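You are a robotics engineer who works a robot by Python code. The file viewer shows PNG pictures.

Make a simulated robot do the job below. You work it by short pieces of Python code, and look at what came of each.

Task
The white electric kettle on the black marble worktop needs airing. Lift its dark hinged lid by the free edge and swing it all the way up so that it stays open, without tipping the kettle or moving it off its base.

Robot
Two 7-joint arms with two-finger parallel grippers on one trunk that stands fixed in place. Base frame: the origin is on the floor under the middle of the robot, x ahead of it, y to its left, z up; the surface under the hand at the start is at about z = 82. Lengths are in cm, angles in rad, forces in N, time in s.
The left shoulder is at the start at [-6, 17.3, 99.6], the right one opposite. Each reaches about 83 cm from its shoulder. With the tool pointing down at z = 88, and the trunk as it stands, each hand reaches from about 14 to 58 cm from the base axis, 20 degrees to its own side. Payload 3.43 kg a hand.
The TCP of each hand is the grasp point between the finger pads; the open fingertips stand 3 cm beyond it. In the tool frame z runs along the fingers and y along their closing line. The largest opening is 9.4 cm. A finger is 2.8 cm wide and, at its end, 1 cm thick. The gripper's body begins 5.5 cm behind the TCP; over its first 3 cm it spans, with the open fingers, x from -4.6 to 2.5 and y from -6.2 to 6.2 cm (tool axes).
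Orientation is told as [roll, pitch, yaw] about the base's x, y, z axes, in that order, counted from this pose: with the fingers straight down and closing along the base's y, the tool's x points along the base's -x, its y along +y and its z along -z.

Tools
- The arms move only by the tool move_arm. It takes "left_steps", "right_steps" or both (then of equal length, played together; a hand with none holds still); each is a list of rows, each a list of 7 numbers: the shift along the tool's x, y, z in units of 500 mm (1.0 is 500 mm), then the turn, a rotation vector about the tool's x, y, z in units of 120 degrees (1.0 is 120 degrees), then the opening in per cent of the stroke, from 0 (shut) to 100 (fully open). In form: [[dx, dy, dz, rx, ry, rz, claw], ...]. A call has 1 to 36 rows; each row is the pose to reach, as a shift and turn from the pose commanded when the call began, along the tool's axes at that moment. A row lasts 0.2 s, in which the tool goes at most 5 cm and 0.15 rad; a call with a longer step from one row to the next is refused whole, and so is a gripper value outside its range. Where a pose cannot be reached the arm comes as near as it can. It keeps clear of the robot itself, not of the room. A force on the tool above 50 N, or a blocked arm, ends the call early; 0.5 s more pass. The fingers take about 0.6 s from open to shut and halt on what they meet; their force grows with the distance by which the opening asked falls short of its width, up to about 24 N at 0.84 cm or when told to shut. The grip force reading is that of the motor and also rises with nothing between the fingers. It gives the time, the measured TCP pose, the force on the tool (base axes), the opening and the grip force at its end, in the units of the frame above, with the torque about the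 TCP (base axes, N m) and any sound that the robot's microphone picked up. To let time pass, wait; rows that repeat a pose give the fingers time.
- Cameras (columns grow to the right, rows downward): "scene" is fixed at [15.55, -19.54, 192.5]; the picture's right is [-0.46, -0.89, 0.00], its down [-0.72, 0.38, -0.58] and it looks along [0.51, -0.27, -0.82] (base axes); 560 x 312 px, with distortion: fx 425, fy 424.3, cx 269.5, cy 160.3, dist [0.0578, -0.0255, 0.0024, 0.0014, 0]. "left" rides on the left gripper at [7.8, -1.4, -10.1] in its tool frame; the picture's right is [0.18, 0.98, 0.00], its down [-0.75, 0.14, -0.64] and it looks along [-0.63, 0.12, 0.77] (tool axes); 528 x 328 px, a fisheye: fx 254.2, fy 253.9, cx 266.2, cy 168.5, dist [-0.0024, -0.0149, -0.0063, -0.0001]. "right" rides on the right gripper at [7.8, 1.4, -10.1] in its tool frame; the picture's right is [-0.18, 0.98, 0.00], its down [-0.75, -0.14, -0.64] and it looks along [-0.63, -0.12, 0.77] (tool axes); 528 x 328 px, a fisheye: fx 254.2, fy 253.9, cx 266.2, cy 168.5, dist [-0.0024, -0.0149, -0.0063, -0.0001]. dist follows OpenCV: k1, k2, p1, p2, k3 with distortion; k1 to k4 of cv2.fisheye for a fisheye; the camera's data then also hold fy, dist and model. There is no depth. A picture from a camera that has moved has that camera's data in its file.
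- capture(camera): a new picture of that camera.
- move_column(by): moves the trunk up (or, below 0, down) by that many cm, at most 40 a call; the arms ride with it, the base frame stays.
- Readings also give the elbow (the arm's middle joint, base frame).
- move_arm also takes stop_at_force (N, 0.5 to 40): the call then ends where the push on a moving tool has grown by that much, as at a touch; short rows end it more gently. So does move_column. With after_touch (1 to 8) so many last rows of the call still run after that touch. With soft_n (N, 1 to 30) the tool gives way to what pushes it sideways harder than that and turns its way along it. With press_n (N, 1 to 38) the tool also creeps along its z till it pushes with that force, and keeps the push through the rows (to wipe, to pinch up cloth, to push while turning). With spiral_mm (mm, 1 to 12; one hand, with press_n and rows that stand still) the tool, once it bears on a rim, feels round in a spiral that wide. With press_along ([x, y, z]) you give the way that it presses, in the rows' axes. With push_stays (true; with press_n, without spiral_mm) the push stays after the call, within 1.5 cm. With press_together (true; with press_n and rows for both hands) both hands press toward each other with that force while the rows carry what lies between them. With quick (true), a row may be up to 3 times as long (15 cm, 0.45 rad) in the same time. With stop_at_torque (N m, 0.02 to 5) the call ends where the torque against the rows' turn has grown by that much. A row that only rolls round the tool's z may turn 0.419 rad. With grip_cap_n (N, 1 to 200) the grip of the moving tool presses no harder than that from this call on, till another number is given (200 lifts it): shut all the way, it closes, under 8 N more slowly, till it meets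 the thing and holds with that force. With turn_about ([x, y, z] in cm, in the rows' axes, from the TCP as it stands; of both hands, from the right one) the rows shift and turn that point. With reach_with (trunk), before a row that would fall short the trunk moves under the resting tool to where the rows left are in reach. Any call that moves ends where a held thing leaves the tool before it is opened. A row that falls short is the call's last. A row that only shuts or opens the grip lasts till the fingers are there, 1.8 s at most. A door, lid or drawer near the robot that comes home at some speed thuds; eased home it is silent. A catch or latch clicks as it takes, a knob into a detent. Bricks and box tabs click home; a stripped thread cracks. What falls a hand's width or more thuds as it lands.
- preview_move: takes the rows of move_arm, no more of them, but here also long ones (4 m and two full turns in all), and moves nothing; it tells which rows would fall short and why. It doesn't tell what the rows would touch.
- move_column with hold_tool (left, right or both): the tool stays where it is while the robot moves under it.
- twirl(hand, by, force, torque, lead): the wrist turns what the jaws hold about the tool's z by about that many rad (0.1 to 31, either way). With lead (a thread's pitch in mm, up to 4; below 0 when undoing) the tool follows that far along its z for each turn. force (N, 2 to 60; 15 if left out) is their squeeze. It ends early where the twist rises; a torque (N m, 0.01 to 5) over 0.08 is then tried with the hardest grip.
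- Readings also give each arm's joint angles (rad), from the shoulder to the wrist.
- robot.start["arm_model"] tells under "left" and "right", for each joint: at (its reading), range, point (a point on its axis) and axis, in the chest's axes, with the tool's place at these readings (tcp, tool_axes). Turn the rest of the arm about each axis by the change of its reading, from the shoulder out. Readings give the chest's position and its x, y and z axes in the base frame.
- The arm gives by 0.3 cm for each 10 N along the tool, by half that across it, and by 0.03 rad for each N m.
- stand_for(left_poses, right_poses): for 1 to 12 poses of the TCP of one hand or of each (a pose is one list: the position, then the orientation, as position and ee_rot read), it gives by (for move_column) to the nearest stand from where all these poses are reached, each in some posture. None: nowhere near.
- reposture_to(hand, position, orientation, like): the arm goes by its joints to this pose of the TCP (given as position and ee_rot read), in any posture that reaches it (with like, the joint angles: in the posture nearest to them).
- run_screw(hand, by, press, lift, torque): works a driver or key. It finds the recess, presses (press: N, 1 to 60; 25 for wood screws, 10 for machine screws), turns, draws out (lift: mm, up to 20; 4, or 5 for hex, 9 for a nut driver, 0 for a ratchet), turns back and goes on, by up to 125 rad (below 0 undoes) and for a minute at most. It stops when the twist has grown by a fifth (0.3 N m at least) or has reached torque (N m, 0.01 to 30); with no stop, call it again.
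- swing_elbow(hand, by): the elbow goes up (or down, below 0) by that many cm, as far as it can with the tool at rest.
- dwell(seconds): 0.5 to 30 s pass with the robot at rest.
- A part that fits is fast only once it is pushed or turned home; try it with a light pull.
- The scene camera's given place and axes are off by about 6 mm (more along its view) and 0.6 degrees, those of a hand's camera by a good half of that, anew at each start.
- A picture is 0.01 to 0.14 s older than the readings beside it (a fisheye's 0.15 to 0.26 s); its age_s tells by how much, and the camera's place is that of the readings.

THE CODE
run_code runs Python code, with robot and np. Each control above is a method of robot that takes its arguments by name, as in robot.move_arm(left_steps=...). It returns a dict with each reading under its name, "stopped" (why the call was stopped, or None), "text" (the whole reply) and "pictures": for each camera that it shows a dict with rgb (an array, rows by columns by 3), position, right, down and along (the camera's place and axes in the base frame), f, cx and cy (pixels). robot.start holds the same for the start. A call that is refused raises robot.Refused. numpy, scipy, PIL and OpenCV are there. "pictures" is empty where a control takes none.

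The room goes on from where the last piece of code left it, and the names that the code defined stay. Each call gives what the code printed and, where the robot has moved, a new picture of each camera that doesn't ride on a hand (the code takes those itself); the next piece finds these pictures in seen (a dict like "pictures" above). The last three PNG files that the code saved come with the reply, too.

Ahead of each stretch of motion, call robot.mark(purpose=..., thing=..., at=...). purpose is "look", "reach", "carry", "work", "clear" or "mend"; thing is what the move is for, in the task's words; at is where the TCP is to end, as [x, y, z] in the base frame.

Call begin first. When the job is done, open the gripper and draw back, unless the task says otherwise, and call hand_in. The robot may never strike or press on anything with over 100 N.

Request:
begin()

```text
The code runs in /workdir/runs/start0.
time: 0.0
left_position: [29.36, -4.55, 122.26]
left_ee_rot: [0.0, 0.0, 0.0]
left_contact_force: [-0.3, 0.2, -0.9]
left_moment: [0.03, -0.04, -0.01]
left_finger_gap: 9.4
left_gripper_force: 0.0
left_joint angles: [-1.145, 0.548, -0.508, 0.789, -0.117, 1.967, 0.623]
left_elbow: [7.82, 10.44, 127.98]
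right_position: [21.71, -29.08, 122.27]
right_ee_rot: [0.001, 0.001, 0.001]
right_contact_force: [0.5, 0.3, 0.6]
right_moment: [0.0, -0.02, 0.02]
right_finger_gap: 9.39
right_gripper_force: 0.0
right_joint angles: [0.241, -0.246, 0.312, 1.363, -0.293, 1.869, -0.065]
right_elbow: [-5.63, -26.33, 130.68]
trunk travel left (down, up): [-27.4, 6.2]
chest position: [-8.89, -0.01, 100.04]
chest axes: [[0.989, 0.0, -0.1482], [0.0, 1.0, 0.0], [0.1482, 0.0, 0.989]]
at 0 s; pictures: scene
```

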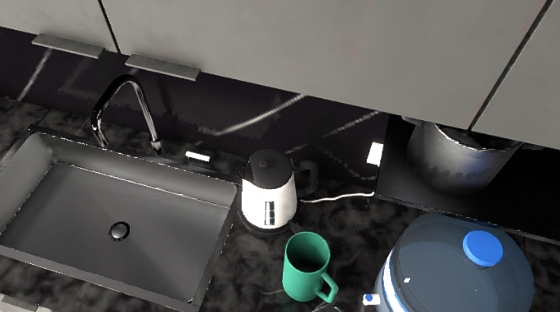

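```python
from PIL import Image
import cv2
print(robot.start.keys())
print(robot.start['arm_model'])
def save(p,name,scale=2,crop=None):
    im=Image.fromarray(p['rgb'])
    if crop: im=im.crop(crop)
    im=im.resize((int(im.width*scale),int(im.height*scale)),Image.BICUBIC)
    im.save(name)
P={}
for c in ['scene','left','right']:
    r=robot.capture(camera=c)
    P[c]=r['pictures'][c]
    print({k:v for k,v in P[c].items() if k!='rgb'})
save(P['scene'],'s.png',8,(210,130,350,260))
save(P['left'],'l.png',2)
save(P['right'],'r.png',2)
```

```text
dict_keys(['stopped', 'text', 'time', 'left_position', 'left_ee_rot', 'left_contact_force', 'left_moment', 'left_finger_gap', 'left_gripper_force', 'left_joint angles', 'left_elbow', 'right_position', 'right_ee_rot', 'right_contact_force', 'right_moment', 'right_finger_gap', 'right_gripper_force', 'right_joint angles', 'right_elbow', 'trunk travel left (down, up)', 'chest position', 'chest axes', 'pictures', 'arm_model'])
{'left': {'at': [-1.14529, 0.54751, -0.50789, 0.78924, -0.11641, 1.96664, 0.62256], 'range': [[-2.25147, 2.25147], [-1.46608, 2.05949], [-2.56563, 2.56563], [0.03491, 2.56563], [-2.86234, 2.86234], [-2.00713, 2.00713], [-3.00197, 3.00197]], 'point': [[3.0, 11.92, -14.85], [3.0, 17.34, 0.0], [5.08, 15.87, 9.33], [12.59, 10.27, 30.17], [17.77, 6.29, 37.95], [31.62, -4.59, 47.92], [32.66, -4.6, 41.0]], 'axis': [[0.0, 0.3429, 0.9394], [0.9109, 0.3877, -0.1415], [-0.2148, 0.1526, -0.9647], [0.6245, 0.7809, -0.0155], [-0.6844, 0.5374, -0.4928], [0.5765, 0.8126, 0.0856], [-0.1479, 0.0008, 0.989]], 'slides': [False, False, False, False, False, False, False], 'tcp': [34.66, -4.61, 27.65], 'tool_axes': [[-0.989, -0.0004, -0.1479], [-0.0003, 1.0, -0.0009], [0.1479, -0.0008, -0.989]]}, 'right': {'at': [0.24016, -0.24627, 0.31311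, 1.36328, -0.29409, 1.86855, -0.06458], 'range': [[-2.25147, 2.25147], [-1.46608, 2.05949], [-2.56563, 2.56563], [0.03491, 2.56563], [-2.86234, 2.86234], [-2.00713, 2.00713], [-3.00197, 3.00197]], 'point': [[3.0, -11.92, -14.85], [3.0, -17.34, 0.0], [0.71, -20.03, 9.0], [-1.19, -26.33, 30.88], [5.85, -27.88, 38.05], [24.06, -29.13, 46.78], [25.1, -29.13, 39.86]], 'axis': [[0.0, 0.3429, -0.9394], [0.2378, 0.9124, 0.3331], [-0.2367, -0.2781, 0.9309], [-0.064, 0.9605, 0.2707], [0.8999, -0.0617, 0.4317], [0.0638, 0.9979, 0.0097], [0.1483, 0.0002, -0.989]], 'slides': [False, False, False, False, False, False, False], 'tcp': [27.1, -29.12, 26.51], 'tool_axes': [[-0.989, 0.0001, -0.1483], [0.0, 1.0, 0.0002], [0.1483, 0.0002, -0.989]]}}
{'position': array([ 15.55, -19.54, 192.5 ]), 'right': array([-0.4645, -0.8856,  0.    ]), 'down': array([-0.7232,  0.3793, -0.5772]), 'along': array([ 0.5111, -0.2681, -0.8166]), 'f': 425.0, 'cx': 269.5, 'cy': 160.3, 'fy': 424.3, 'dist': array([ 0.0578, -0.0255,  0.0024,  0.0014,  0.    ]), 'model': 'radial', 'age_s': 0.074}
{'position': array([ 21.47,  -6.16, 132.38]), 'right': array([-1.846e-01,  9.828e-01, -1.000e-04]), 'down': array([0.7542, 0.1417, 0.6411]), 'along': array([ 0.6301,  0.1183, -0.7675]), 'f': 254.2, 'cx': 266.2, 'cy': 168.5, 'fy': 253.9, 'dist': array([-0.0024, -0.0149, -0.0063, -0.0001]), 'model': 'fisheye', 'age_s': 0.206}
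{'position': array([ 13.98, -27.64, 132.4 ]), 'right': array([1.835e-01, 9.830e-01, 5.000e-04]), 'down': array([ 0.7544, -0.1411,  0.6411]), 'along': array([ 0.6302, -0.1172, -0.7676]), 'f': 254.2, 'cx': 266.2, 'cy': 168.5, 'fy': 253.9, 'dist': array([-0.0024, -0.0149, -0.0063, -0.0001]), 'model': 'fisheye', 'age_s': 0.19}
at 0 s; pictures: s.png, l.png, r.png
```

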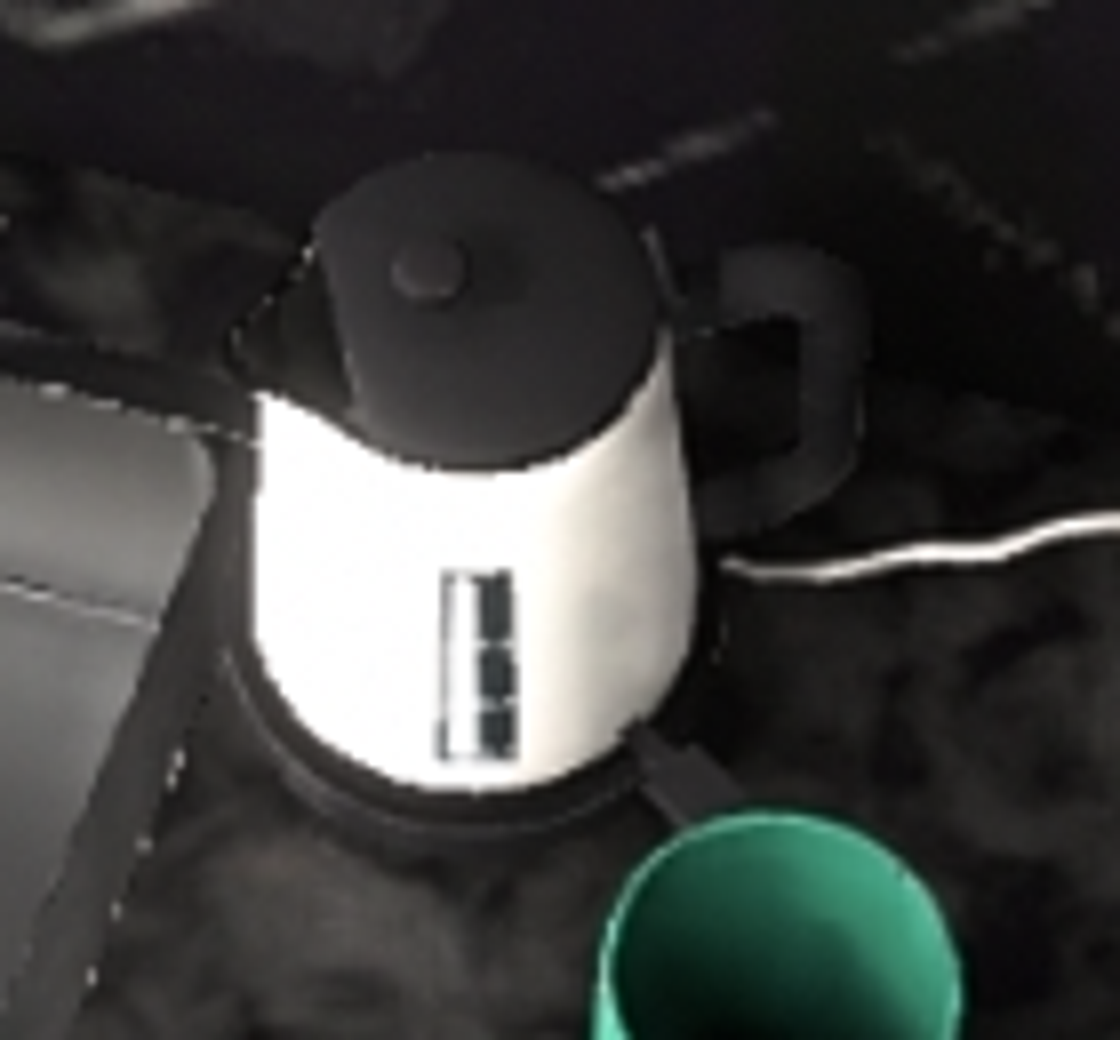

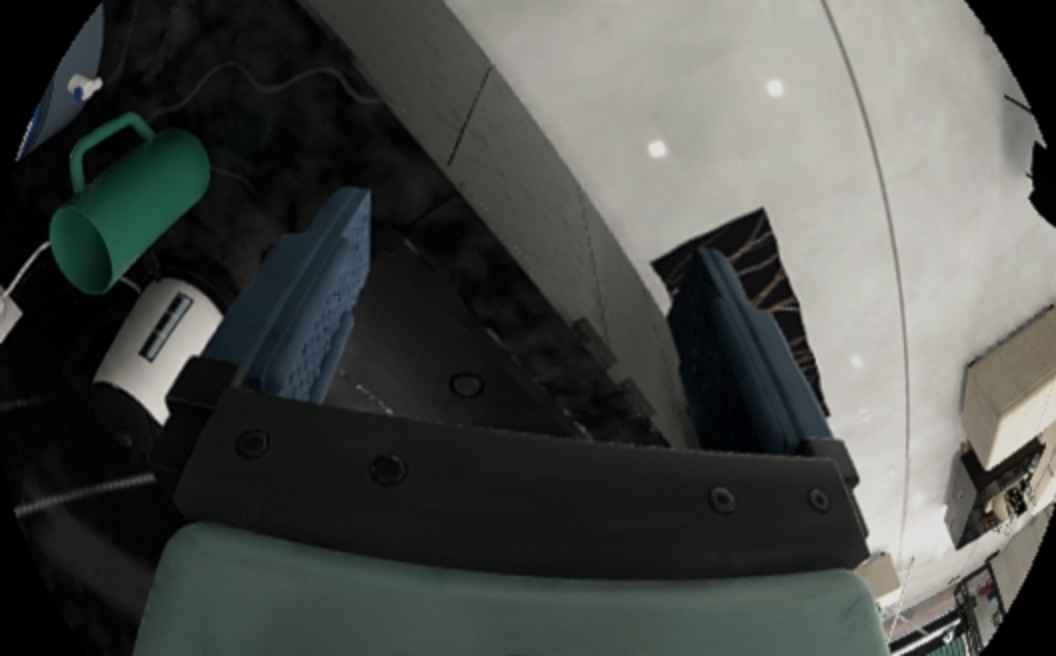

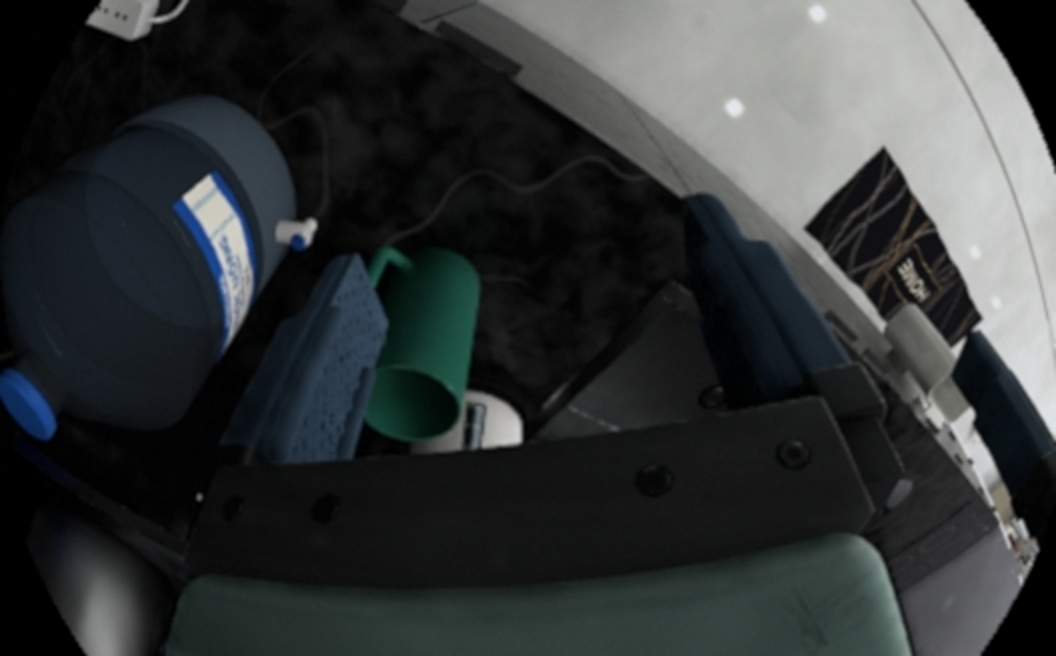

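```python
def ray(p,u,v):
    K=np.array([[p['f'],0,p['cx']],[0,p.get('fy',p['f']),p['cy']],[0,0,1.]])
    pt=np.array([[[u,v]]],float)
    if p.get('model')=='fisheye':
        x,y=(u-p['cx'])/p['f'],(v-p['cy'])/p['fy']
        td=np.hypot(x,y); k=p['dist']; t=td
        for i in range(30): t=td/(1+k[0]*t**2+k[1]*t**4+k[2]*t**6+k[3]*t**8)
        s=np.sin(t)/max(td,1e-9)
        d=np.array(p['right'])*x*s+np.array(p['down'])*y*s+np.array(p['along'])*np.cos(t)
    else:
        x,y=cv2.undistortPoints(pt,K,np.array(p['dist']))[0,0]
        d=np.array(p['right'])*x+np.array(p['down'])*y+np.array(p['along'])
    return np.array(p['position'],float),d/np.linalg.norm(d)
def proj(p,X):
    X=np.atleast_2d(np.array(X,float))-p['position']
    c=np.stack([X@p['right'],X@p['down'],X@p['along']],1)
    if p.get('model')=='fisheye':
        r=np.hypot(c[:,0],c[:,1]); t=np.arctan2(r,c[:,2]);k=p['dist']
        td=t*(1+k[0]*t**2+k[1]*t**4+k[2]*t**6+k[3]*t**8)
        return np.stack([p['cx']+p['f']*td*c[:,0]/r,p['cy']+p['fy']*td*c[:,1]/r],1)
    K=np.array([[p['f'],0,p['cx']],[0,p['fy'],p['cy']],[0,0,1.]])
    return cv2.projectPoints(c,np.zeros(3),np.zeros(3),K,np.array(p['dist']))[0][:,0]
def atz(p,u,v,z):
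    o,d=ray(p,u,v); return o+d*(z-o[2])/d[2]
def tri(*obs):
    A=np.zeros((3,3));b=np.zeros(3);R=[]
    for p,u,v in obs:
        o,d=ray(p,u,v);M=np.eye(3)-np.outer(d,d);A+=M;b+=M@o;R.append((o,M))
    X=np.linalg.solve(A,b)
    return X,[np.linalg.norm(M@(X-o)) for o,M in R]
np.set_printoptions(precision=2,suppress=True)
S=P['scene']
def sc(x,y): return (210+x/8-0.5,130+y/8-0.5)
print('knob',tri((S,*sc(428,265)),(P['left'],62,219)))
for n,(x,y) in dict(knob=(428,265),lidc=(488,305),spout=(232,345),hinge=(665,270),basefront=(470,835),whitefront=(470,793)).items():
    print(n,[atz(S,*sc(x,y),z) for z in (82,85,100,105)])
def gam(p,name,scale,crop,g=0.5):
    a=(255*(p['rgb']/255.)**g).astype(np.uint8)
    save({'rgb':a},name,scale,crop)
gam(P['left'],'l.png',7,(0,110,140,250))
gam(S,'s.png',3,None,0.6)
gam(S,'s2.png',12,(230,140,325,200),0.55)
```

```text
knob (array([ 69.48, -46.98, 105.2 ]), [np.float64(0.9552043561769573), np.float64(0.955204356176965)])
knob [array([ 84.87, -53.57,  82.  ]), array([ 82.99, -52.65,  85.  ]), array([ 73.58, -48.03, 100.  ]), array([ 70.44, -46.49, 105.  ])]
lidc [array([ 82.06, -54.78,  82.  ]), array([ 80.26, -53.83,  85.  ]), array([ 71.23, -49.04, 100.  ]), array([ 68.22, -47.45, 105.  ])]
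spout [array([ 85.03, -45.07,  82.  ]), array([ 83.14, -44.37,  85.  ]), array([ 73.71, -40.91, 100.  ]), array([ 70.57, -39.75, 105.  ])]
hinge [array([ 80.29, -61.77,  82.  ]), array([ 78.54, -60.63,  85.  ]), array([ 69.75, -54.89, 100.  ]), array([ 66.82, -52.98, 105.  ])]
basefront [array([ 62.27, -43.64,  82.  ]), array([ 61.  , -42.99,  85.  ]), array([ 54.66, -39.72, 100.  ]), array([ 52.54, -38.63, 105.  ])]
whitefront [array([ 63.71, -44.4 ,  82.  ]), array([ 62.4 , -43.72,  85.  ]), array([ 55.87, -40.35, 100.  ]), array([ 53.69, -39.22, 105.  ])]
at 0 s; pictures: l.png, s.png, s2.png
```

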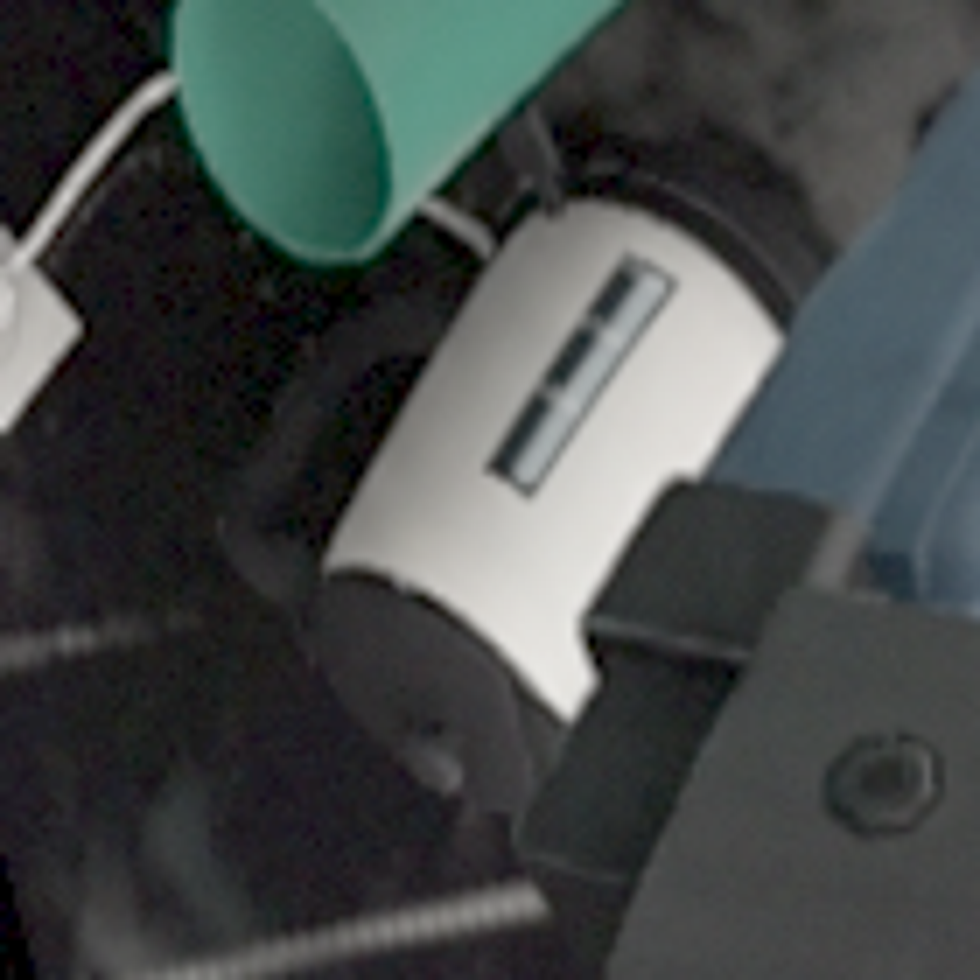

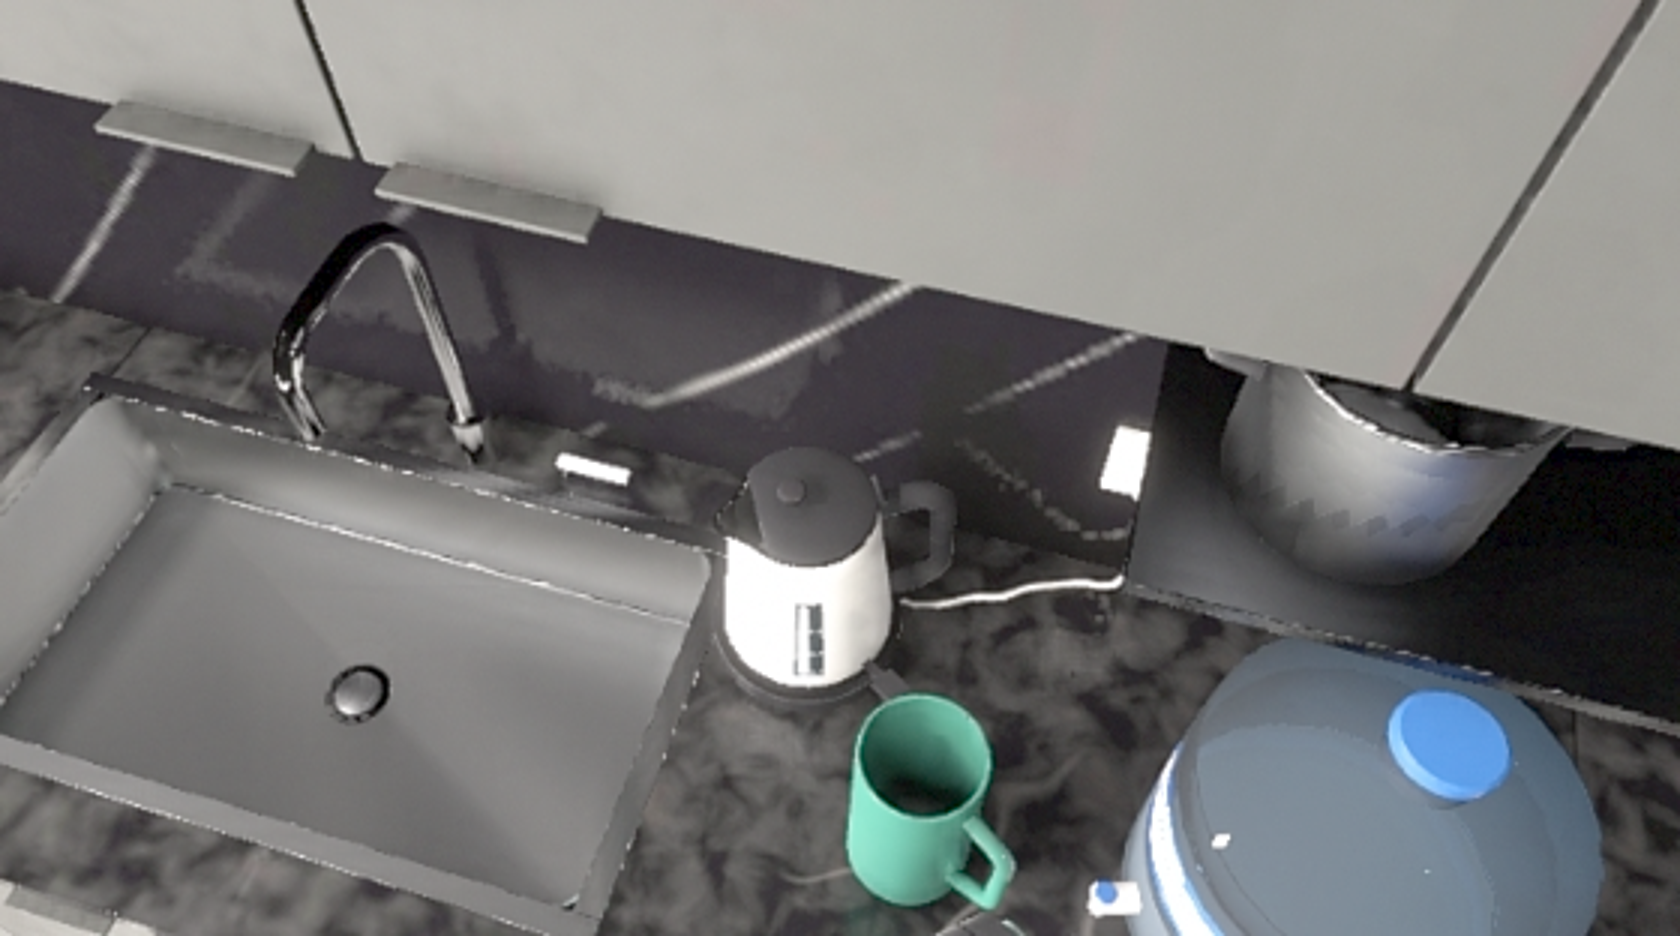

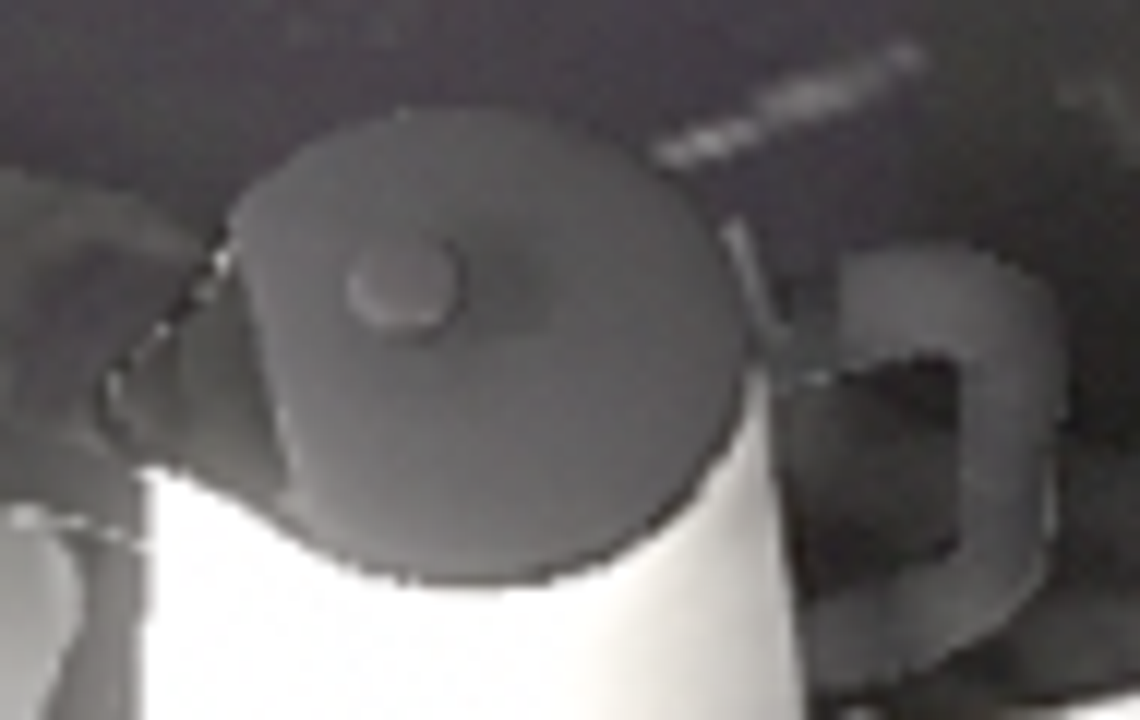

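```python
def s3(x,y): return (x/3-0.5,y/3-0.5)
w1=atz(S,*s3(0,288),82);w2=atz(S,*s3(720,465),82);w3=atz(S,*s3(1110,565),82)
print(w1,w2,w3)
u=(w3-w1);u/=np.linalg.norm(u);n=np.array([-u[1],u[0],0]);print(u,n,'wall d',w1@n,w2@n,w3@n,'kettle',np.array([70,-48.5,0])@n)
for z in (125,130,135,140,145,150):
    a=atz(S,*s3(620,217),z);b=atz(S,*s3(1400,390),z);print(z,a,b,a@n,b@n)
L=P['left'];Rr=P['right']
print('jug top',tri((S,*s3(925,755)),(L,40,124),(Rr,206,201)))
print('bottle cap',tri((S,*s3(1450,738)),(Rr,12,203)))
print('tap',tri((S,*s3(1105,892)),(Rr,149,121),(L,39,46.5)))
print('drain',tri((S,*s3(358,692)),(L,233,192)))
print('gauge top',tri((S,*sc(478,570)),(L,512/7-.5,110+482/7-.5)))
print('gauge bot',tri((S,*sc(478,762)),(L,652/7-.5,110+265/7-.5),(Rr,238,202)))
print('faucet base',atz(S,*s3(475,460),82))
from scipy.spatial.transform import Rotation as Rot
R0=np.diag([-1.,1,-1])
def rpy2R(r): return Rot.from_euler('xyz',r).as_matrix()@R0
def R2rpy(R): return Rot.from_matrix(R@R0.T).as_euler('xyz')
def mkR(z,y):
    z=np.array(z,float);z/=np.linalg.norm(z);y=np.array(y,float);y-=z*(y@z);y/=np.linalg.norm(y)
    return np.stack([np.cross(y,z),y,z],1)
def aim(az,el,roll=0):
    az,el=np.radians([az,el])
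    z=np.array([np.cos(az)*np.cos(el),np.sin(az)*np.cos(el),-np.sin(el)]);y=np.array([-np.sin(az),np.cos(az),0])
    return mkR(z,y)@Rot.from_euler('z',roll,degrees=True).as_matrix()
for hand in ('right','left'):
  for az in (-20,-50,-80,-105):
    for el in (20,45,80):
      for roll in (0,180):
        pose=[71,-42,105]+list(R2rpy(aim(az,el,roll)))
        try:
            r=robot.stand_for(**{hand+'_poses':[pose]}); print(hand,az,el,roll,r['text'][:150].replace('\n',' '))
        except Exception as e: print(e)
```

```text
[153.54  15.04  82.  ] [ 91.22 -48.34  82.  ] [ 61.58 -77.92  82.  ]
[-0.7  -0.71  0.  ] [ 0.71 -0.7   0.  ] wall d 98.57617149940319 98.84490743757149 98.57617149940319 kettle 83.8731419527886
125 [ 86.38 -40.41 125.  ] [ 46.13 -80.53 125.  ] 89.8256569644565 89.42897924217719
130 [ 81.13 -38.86 130.  ] [ 43.87 -76.01 130.  ] 85.0087013984163 84.64140721112064
135 [ 75.88 -37.32 135.  ] [ 41.6  -71.49 135.  ] 80.19174583237609 79.85383518006408
140 [ 70.64 -35.77 140.  ] [ 39.34 -66.97 140.  ] 75.37479026633588 75.06626314900753
145 [ 65.39 -34.23 145.  ] [ 37.07 -62.46 145.  ] 70.55783470029567 70.27869111795097
150 [ 60.15 -32.68 150.  ] [ 34.81 -57.94 150.  ] 65.74087913425545 65.49111908689441
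jug top (array([ 44.99, -45.2 , 101.58]), [np.float64(1.0169221283691299), np.float64(1.1612367260344825), np.float64(0.606203313010628)])
bottle cap (array([ 26.29, -70.51, 117.53]), [np.float64(0.535111093405202), np.float64(0.5351110934052086)])
tap (array([ 32.36, -55.57,  89.55]), [np.float64(1.1658012656300336), np.float64(0.11792783346522527), np.float64(1.0813370049672055)])
drain (array([96.25, -5.08, 59.85]), [np.float64(0.9311431961192376), np.float64(0.9311431961192327)])
gauge top (array([ 63.13, -45.41,  97.04]), [np.float64(0.9953077404234185), np.float64(0.9953077404234029)])
gauge bot (array([ 61.51, -44.42,  86.69]), [np.float64(1.040493075331125), np.float64(1.2188486538739214), np.float64(0.2862425136641391)])
faucet base [104.02 -25.4   82.  ]
right -20 20 0 by: None
right -20 20 180 by: None
right -20 45 0 by: None
right -20 45 180 by: None
right -20 80 0 by: None
right -20 80 180 by: None
right -50 20 0 by: None
right -50 20 180 by: None
right -50 45 0 by: None
right -50 45 180 by: None
right -50 80 0 by: None
right -50 80 180 by: None
right -80 20 0 by: None
right -80 20 180 by: None
right -80 45 0 by: None
right -80 45 180 by: None
right -80 80 0 by: None
right -80 80 180 by: None
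right -105 20 0 by: None
right -105 20 180 by: None
right -105 45 0 by: None
right -105 45 180 by: None
right -105 80 0 by: None
right -105 80 180 by: None
left -20 20 0 by: None
left -20 20 180 by: None
left -20 45 0 by: None
left -20 45 180 by: None
left -20 80 0 by: None
left -20 80 180 by: None
left -50 20 0 by: None
left -50 20 180 by: None
left -50 45 0 by: None
left -50 45 180 by: None
left -50 80 0 by: None
left -50 80 180 by: None
left -80 20 0 by: None
left -80 20 180 by: None
left -80 45 0 by: None
left -80 45 180 by: None
left -80 80 0 by: None
left -80 80 180 by: None
left -105 20 0 by: None
left -105 20 180 by: None
left -105 45 0 by: None
left -105 45 180 by: None
left -105 80 0 by: None
left -105 80 180 by: None
at 0 s; pictures: scene
```

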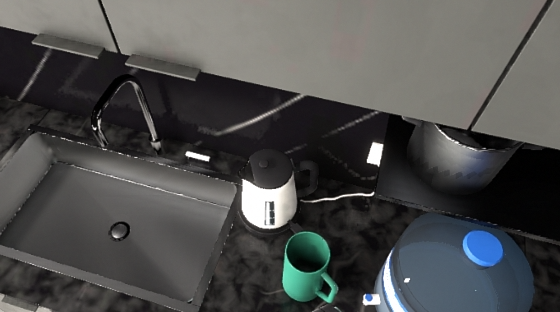

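```python
def sf(hand,poses):
    r=robot.stand_for(**{hand+'_poses':[[float(v) for v in list(p)+list(R2rpy(R))] for p,R in poses]})
    return r.get('by')
r=robot.stand_for(right_poses=[[21.7,-29,122,0,0,0]]);print(r)
for el in (0,15,30,60):
  for az in (-20,-45):
    print(el,az,[(x,sf('right',[([x,-42,104],aim(az,el,0))])) for x in (50,55,60,63,66,69,72)])
def rows_from(p0,Rc,poses,claw):
    out=[]
    for i,(p,R) in enumerate(poses):
        d=Rc.T@(np.array(p)-p0)/50.
        rv=Rot.from_matrix(Rc.T@R).as_rotvec()/np.radians(120)
        c=claw[i] if hasattr(claw,'__len__') else claw
        out.append([float(v) for v in list(d)+list(rv)+[c]])
    return out
p0=np.array(robot.start['right_position']);Rc=rpy2R(robot.start['right_ee_rot'])
print(robot.preview_move(right_steps=rows_from(p0,Rc,[([50,-35,115],aim(-20,30)),([69,-43,105],aim(-20,10))],50))['text'])
```

```text
{'stopped': None, 'text': 'by: 0.0', 'by': 0.0, 'pictures': {}}
code4:8: UserWarning: Gimbal lock detected. Setting third angle to zero since it is not possible to uniquely determine all angles.
  print(el,az,[(x,sf('right',[([x,-42,104],aim(az,el,0))])) for x in (50,55,60,63,66,69,72)])
0 -20 [(50, 0.0), (55, 0.0), (60, 0.0), (63, 0.0), (66, 0.0), (69, 0.0), (72, None)]
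0 -45 [(50, 0.0), (55, 0.0), (60, 0.0), (63, 0.0), (66, 0.0), (69, None), (72, None)]
15 -20 [(50, 0.0), (55, 0.0), (60, 0.0), (63, 0.0), (66, 0.0), (69, None), (72, None)]
15 -45 [(50, 0.0), (55, 0.0), (60, 0.0), (63, 0.0), (66, None), (69, None), (72, None)]
30 -20 [(50, 0.0), (55, 0.0), (60, 0.0), (63, 0.0), (66, None), (69, None), (72, None)]
30 -45 [(50, 0.0), (55, 0.0), (60, 0.0), (63, None), (66, None), (69, None), (72, None)]
60 -20 [(50, 0.0), (55, None), (60, None), (63, None), (66, None), (69, None), (72, None)]
60 -45 [(50, 0.0), (55, None), (60, None), (63, None), (66, None), (69, None), (72, None)]
every row is in reach
at 0 s; pictures: scene
```

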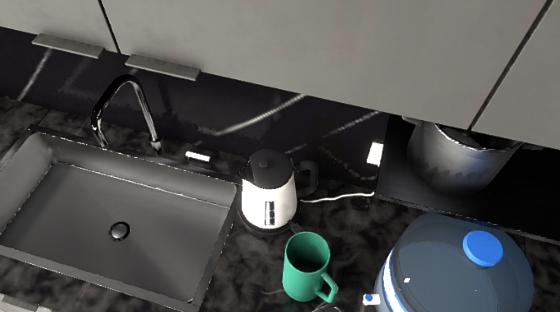

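```python
import warnings;warnings.filterwarnings('ignore')
for z in (60,70,80,90,100,110,120):
    lo,hi=50,110;b=None
    for i in range(8):
        m=(lo+hi)/2;r=sf('right',[([m,-17.3,z],aim(0,1,0))])
        if r is None: hi=m
        else: lo=m;b=r
    print(z,lo,b)
AM=robot.start['arm_model']['right']
CH=np.array(robot.start['chest position']);CA=np.array(robot.start['chest axes']).T
def fk(q,CH=CH,CA=CA):
    R=np.eye(3);t=np.zeros(3);pts=[]
    for i in range(7):
        p=np.array(AM['point'][i]);a=np.array(AM['axis'][i]);a=a/np.linalg.norm(a)
        pts.append(CH+CA@(R@p+t))
        Ri=Rot.from_rotvec(a*(q[i]-AM['at'][i])).as_matrix()
        t=t+R@(p-Ri@p);R=R@Ri
    return CH+CA@(R@np.array(AM['tcp'])+t),CA@R@np.array(AM['tool_axes']).T,np.array(pts)
print(fk(AM['at']))
```

```text
60 69.21875 -20.0
70 71.796875 -20.0
80 72.5 -20.0
90 72.96875 0.0
100 73.671875 0.0
110 72.734375 0.0
120 69.921875 0.0
(array([ 21.84, -29.13, 122.24]), array([[-1.,  0.,  0.],
       [ 0.,  1.,  0.],
       [-0.,  0., -1.]]), array([[ -8.12, -11.93,  84.91],
       [ -5.92, -17.35,  99.6 ],
       [ -6.85, -20.04, 108.84],
       [ -5.49, -26.34, 130.76],
       [  2.53, -27.89, 136.8 ],
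       [ 21.84, -29.14, 142.74],
       [ 21.84, -29.14, 135.74]]))
at 0 s; pictures: scene
```

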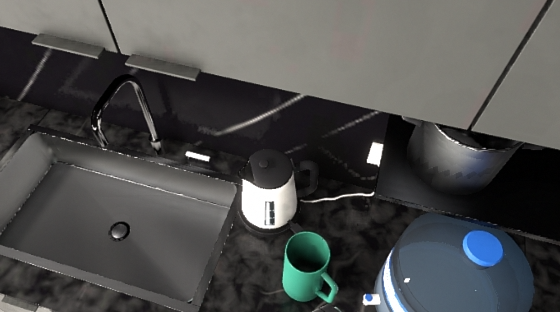

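```python
from scipy.spatial.transform import Slerp
from scipy.optimize import least_squares
def ease(n,a=0.25):
    t=(np.arange(n)+0.5)/n
    v=np.minimum(1,np.minimum(t/a,(1-t)/a)+0.1);s=np.cumsum(v);return s/s[-1]
def line(p0,Ra,p1,Rb,n,a=0.25):
    s=ease(n,a);sl=Slerp([0,1],Rot.from_matrix([Ra,Rb]))
    return [(np.array(p0)+(np.array(p1)-p0)*t,sl(min(t,1)).as_matrix()) for t in s]
rg=np.array(AM['range'])
def ik(p,R,q0,w=0.05):
    def f(q):
        a,b,_=fk(q);return np.r_[a-p,20*Rot.from_matrix(b.T@R).as_rotvec(),w*(q-q0)]
    r=least_squares(f,np.clip(q0,rg[:,0]+1e-3,rg[:,1]-1e-3),bounds=(rg[:,0],rg[:,1]));return r.x,np.linalg.norm(r.fun[:6])
p1=np.array([59,-40.5,111.]);R1=aim(-25,22,-165)
path=line(p0,Rc,p1,R1,28)
q=np.array(AM['at'])
for i,(p,R) in enumerate(path):
    q,e=ik(p,R,q)
    if i%3==0: print(p,R[:,2],q,round(e,2),fk(q)[2][3],fk(q)[2][5],'cam',p+R@[7.8,1.4,-10.1])
rows=rows_from(p0,Rc,path,list(100-45*ease(28)))
print(robot.preview_move(right_steps=rows)['text'])
# finger shape
Rl=rpy2R(robot.start['left_ee_rot']);pl=np.array(robot.start['left_position'])
for uv in [(356,187),(371,192),(370,265),(352,320),(322,400),(335,235)]:
    o,d=ray(L,uv[0]/2-.5,uv[1]/2-.5);o=Rl.T@(o-pl);d=Rl.T@d;print(uv,o+d*(-4.7-o[1])/d[1])
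for uv in [(352,255),(362,256),(389,322),(330,335),(375,370)]:
    o,d=ray(Rr,uv[0]/2-.5,uv[1]/2-.5);o=Rc.T@(o-p0);d=Rc.T@d;print(uv,o+d*(-4.7-o[1])/d[1])
gam(L,'l.png',7,(90,80,200,210),0.6);gam(Rr,'r.png',7,(100,115,210,240),0.6)
```

```text
[ 22.   -29.17 122.18] [-0.   -0.01 -1.  ] [ 0.24 -0.24  0.32  1.36 -0.31  1.87 -0.08] 0.0 [ -5.34 -26.38 130.74] [ 22.03 -28.96 142.68] cam [ 14.19 -27.79 132.28]
[ 24.29 -29.87 121.49] [-0.   -0.1  -0.99] [ 0.22 -0.18  0.36  1.34 -0.42  1.85 -0.17] 0.0 [ -3.38 -26.82 130.51] [ 24.34 -27.78 141.88] cam [ 16.39 -28.58 131.53]
[ 28.67 -31.21 120.17] [ 0.03 -0.27 -0.96] [ 0.18 -0.07  0.41  1.32 -0.64  1.79 -0.35] 0.0 [ -0.13 -27.33 129.91] [ 28.08 -25.65 139.88] cam [ 20.64 -30.13 130.12]
[ 33.68 -32.75 118.65] [ 0.11 -0.44 -0.89] [ 0.16  0.02  0.43  1.33 -0.86  1.67 -0.57] 0.0 [  2.67 -27.57 129.15] [ 31.36 -23.75 136.93] cam [ 25.55 -31.94 128.55]
[ 38.69 -34.28 117.14] [ 0.24 -0.56 -0.79] [ 0.15  0.09  0.44  1.38 -1.06  1.5  -0.77] 0.0 [  4.63 -27.75 128.45] [ 33.78 -22.82 133.41] cam [ 30.54 -33.77 127.05]
[ 43.69 -35.81 115.63] [ 0.39 -0.62 -0.68] [ 0.18  0.14  0.42  1.43 -1.23  1.28 -0.95] 0.0 [  6.13 -28.09 127.73] [ 35.63 -23.13 129.57] cam [ 35.62 -35.59 125.6 ]
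[ 48.7  -37.35 114.11] [ 0.56 -0.61 -0.56] [ 0.22  0.19  0.39  1.46 -1.4   1.03 -1.12] 0.0 [  7.6  -28.7  126.81] [ 37.3  -24.84 125.68] cam [ 40.77 -37.36 124.21]
[ 53.71 -38.88 112.6 ] [ 0.71 -0.53 -0.46] [ 0.29  0.26  0.37  1.43 -1.56  0.75 -1.3 ] 0.0 [  9.44 -29.65 125.38] [ 39.17 -27.92 122.02] cam [ 45.98 -39.05 122.85]
[ 57.43 -40.02 111.48] [ 0.81 -0.44 -0.4 ] [ 0.34  0.34  0.35  1.36 -1.65  0.54 -1.46] 0.0 [ 11.23 -30.61 123.72] [ 40.91 -30.99 119.6 ] cam [ 49.87 -40.24 121.85]
[ 59.  -40.5 111. ] [ 0.84 -0.39 -0.37] [ 0.36  0.38  0.35  1.31 -1.66  0.45 -1.55] 0.0 [ 12.12 -31.09 122.78] [ 41.78 -32.46 118.68] cam [ 51.52 -40.73 121.43]
every row is in reach
(356, 187) [ 3.12 -4.7   0.01]
(371, 192) [ 2.41 -4.7   1.32]
(370, 265) [ 0.21 -4.7   1.35]
(352, 320) [-0.28 -4.7  -0.48]
(322, 400) [-0.46 -4.7  -3.08]
(335, 235) [ 2.7  -4.7  -1.45]
(352, 255) [ 2.02 -4.7   1.51]
(362, 256) [ 1.65 -4.7   2.06]
(389, 322) [-0.74 -4.7   1.97]
(330, 335) [ 1.42 -4.7  -1.23]
(375, 370) [-0.85 -4.7  -0.09]
at 0 s; pictures: scene, l.png, r.png
```

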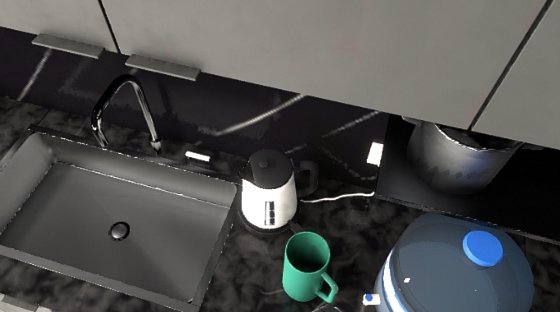

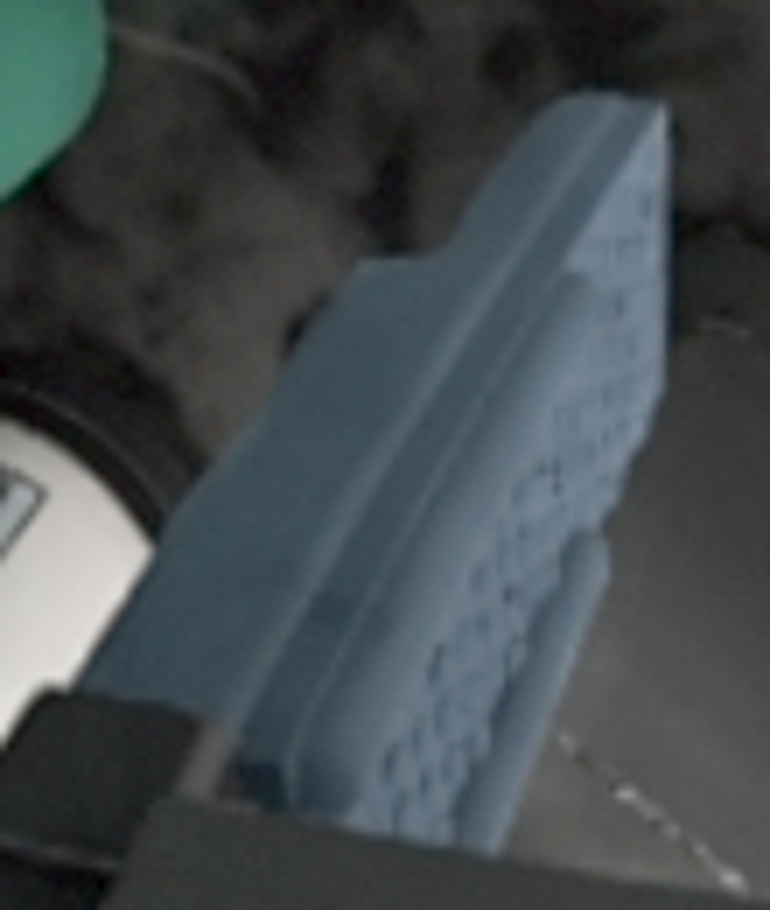

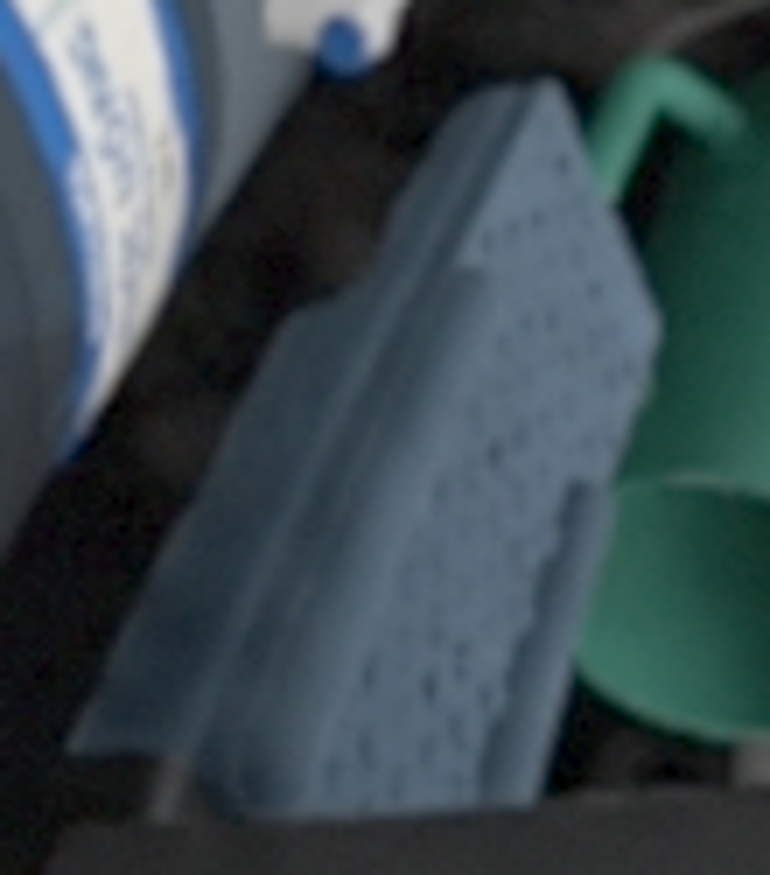

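```python
robot.mark(purpose='reach',thing="kettle's dark hinged lid",at=[float(v) for v in p1])
r=robot.move_arm(right_steps=rows);print(r['text'])
A=robot.capture(camera='right')['pictures']['right']
gam(A,'r.png',3,None,0.6)
```

```text
time: 6.2
left_position: [29.36, -4.55, 122.27]
left_ee_rot: [0.0, 0.0, 0.0]
left_contact_force: [0.3, 0.2, 0.2]
left_moment: [-0.03, 0.0, 0.01]
left_finger_gap: 9.4
left_gripper_force: 0.0
left_joint angles: [-1.145, 0.548, -0.508, 0.789, -0.117, 1.967, 0.623]
left_elbow: [7.82, 10.44, 127.98]
right_position: [58.94, -40.72, 110.89]
right_ee_rot: [-0.566, 1.108, 2.083]
right_contact_force: [0.4, 0.4, 0.2]
right_moment: [-0.01, 0.01, -0.01]
right_finger_gap: 5.21
right_gripper_force: 0.0
right_joint angles: [0.33, 0.375, 0.298, 1.302, -1.642, 0.435, -1.56]
right_elbow: [11.69, -30.89, 123.07]
right joints allow a turn about the tool's z of: [4.538, -1.396]
trunk travel left (down, up): [-27.4, 6.2]
chest position: [-8.89, -0.01, 100.04]
chest axes: [[0.989, 0.0, -0.1482], [0.0, 1.0, 0.0], [0.1482, 0.0, 0.989]]
at 6 s; pictures: scene, r.png
```

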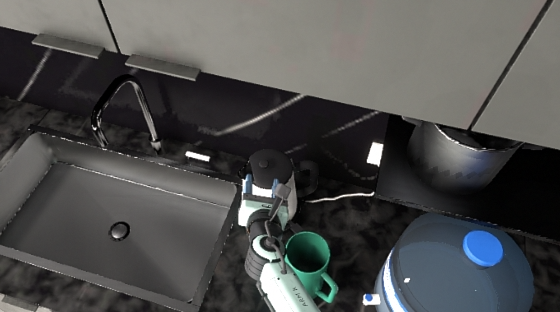

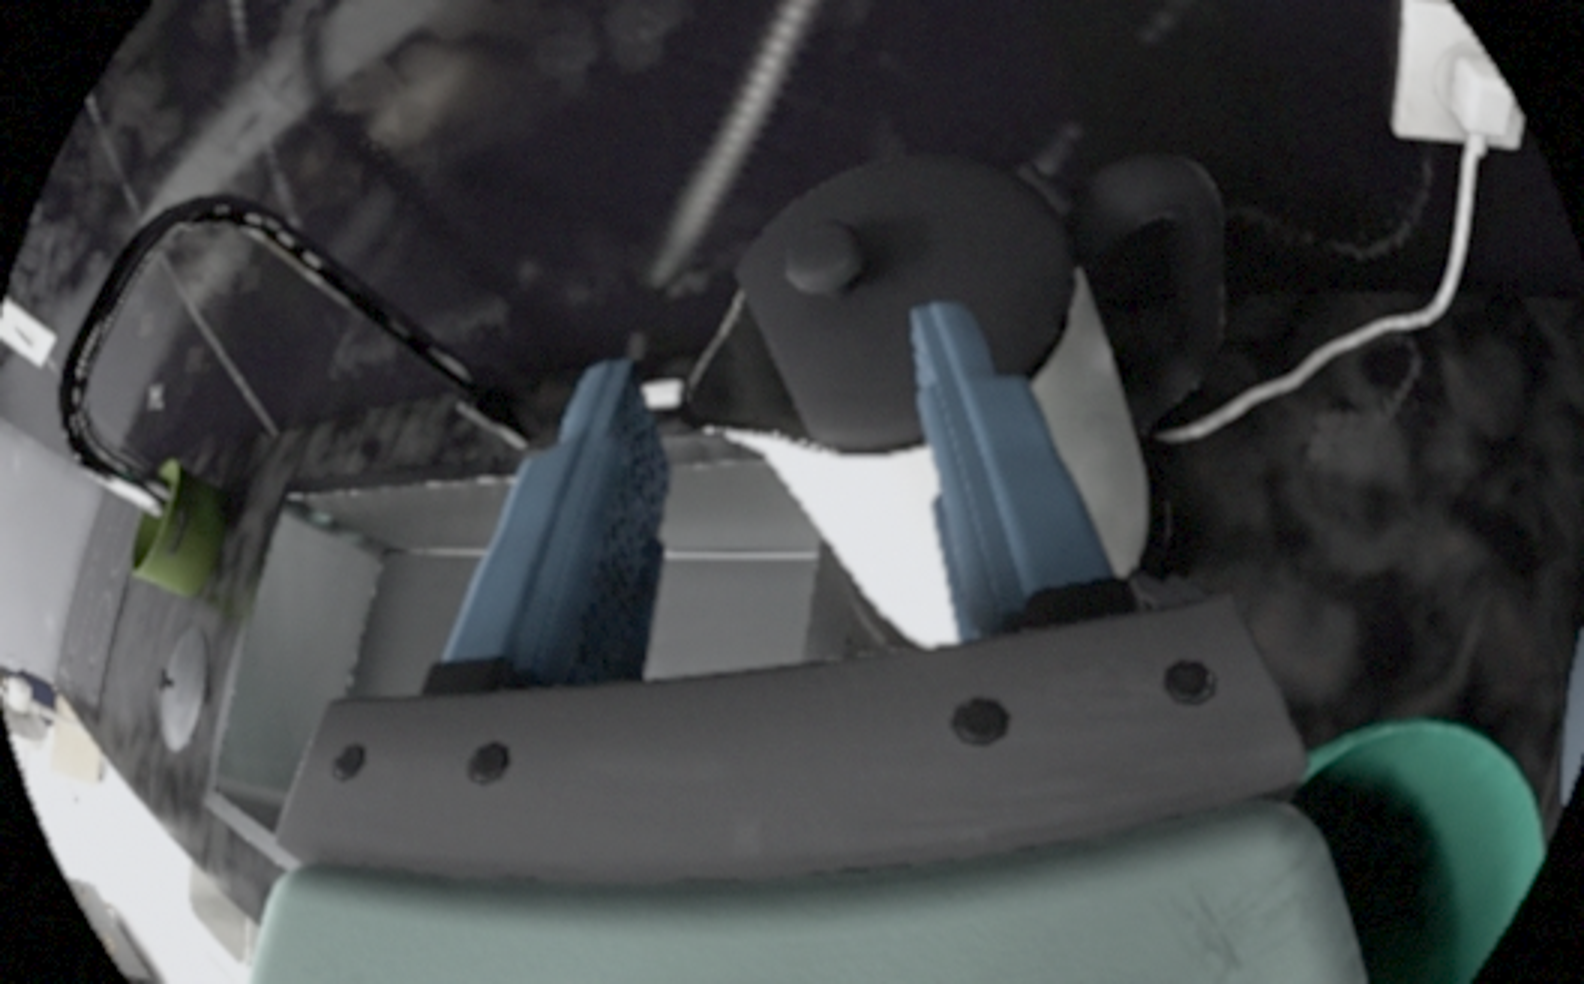

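```python
def avg(cam,n=8):
    ps=[robot.capture(camera=cam)['pictures'][cam] for i in range(n)]
    p=dict(ps[-1]);p['f32']=np.mean([x['rgb'].astype(float) for x in ps],0);p['rgb']=p['f32'].astype(np.uint8);return p
def show(p,name,scale,crop,g=0.6,hi=255,pts=None):
    a=p.get('f32',p['rgb'].astype(float))
    if crop is None: crop=(0,0,a.shape[1],a.shape[0])
    a=a[crop[1]:crop[3],crop[0]:crop[2]]
    a=cv2.resize(a,None,fx=scale,fy=scale,interpolation=cv2.INTER_CUBIC)
    a=(255*np.clip(a/hi,0,1)**g).astype(np.uint8).copy()
    for X,col in (pts or []):
        for u,v in proj(p,X):
            cv2.circle(a,(int((u+.5-crop[0])*scale),int((v+.5-crop[1])*scale)),2,col,-1)
    Image.fromarray(a).save(name)
A=avg('right');S2=avg('scene');L2=avg('left')
rA=r
show(A,'r.png',7,(220,40,420,165),0.8,90)
show(S2,'s.png',10,(225,140,325,235),0.7,200)
show(L2,'l.png',8,(0,140,130,260),0.7,150)
print({k:v for k,v in A.items() if k not in('rgb','f32')})
```

```text
{'position': array([ 51.38, -41.04, 121.38]), 'right': array([-0.53, -0.75, -0.4 ]), 'down': array([-0.63,  0.66, -0.4 ]), 'along': array([ 0.56,  0.04, -0.82]), 'f': 254.2, 'cx': 266.2, 'cy': 168.5, 'fy': 253.9, 'dist': array([-0.  , -0.01, -0.01, -0.  ]), 'model': 'fisheye', 'age_s': 0.194}
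at 6 s; pictures: r.png, s.png, l.png
```

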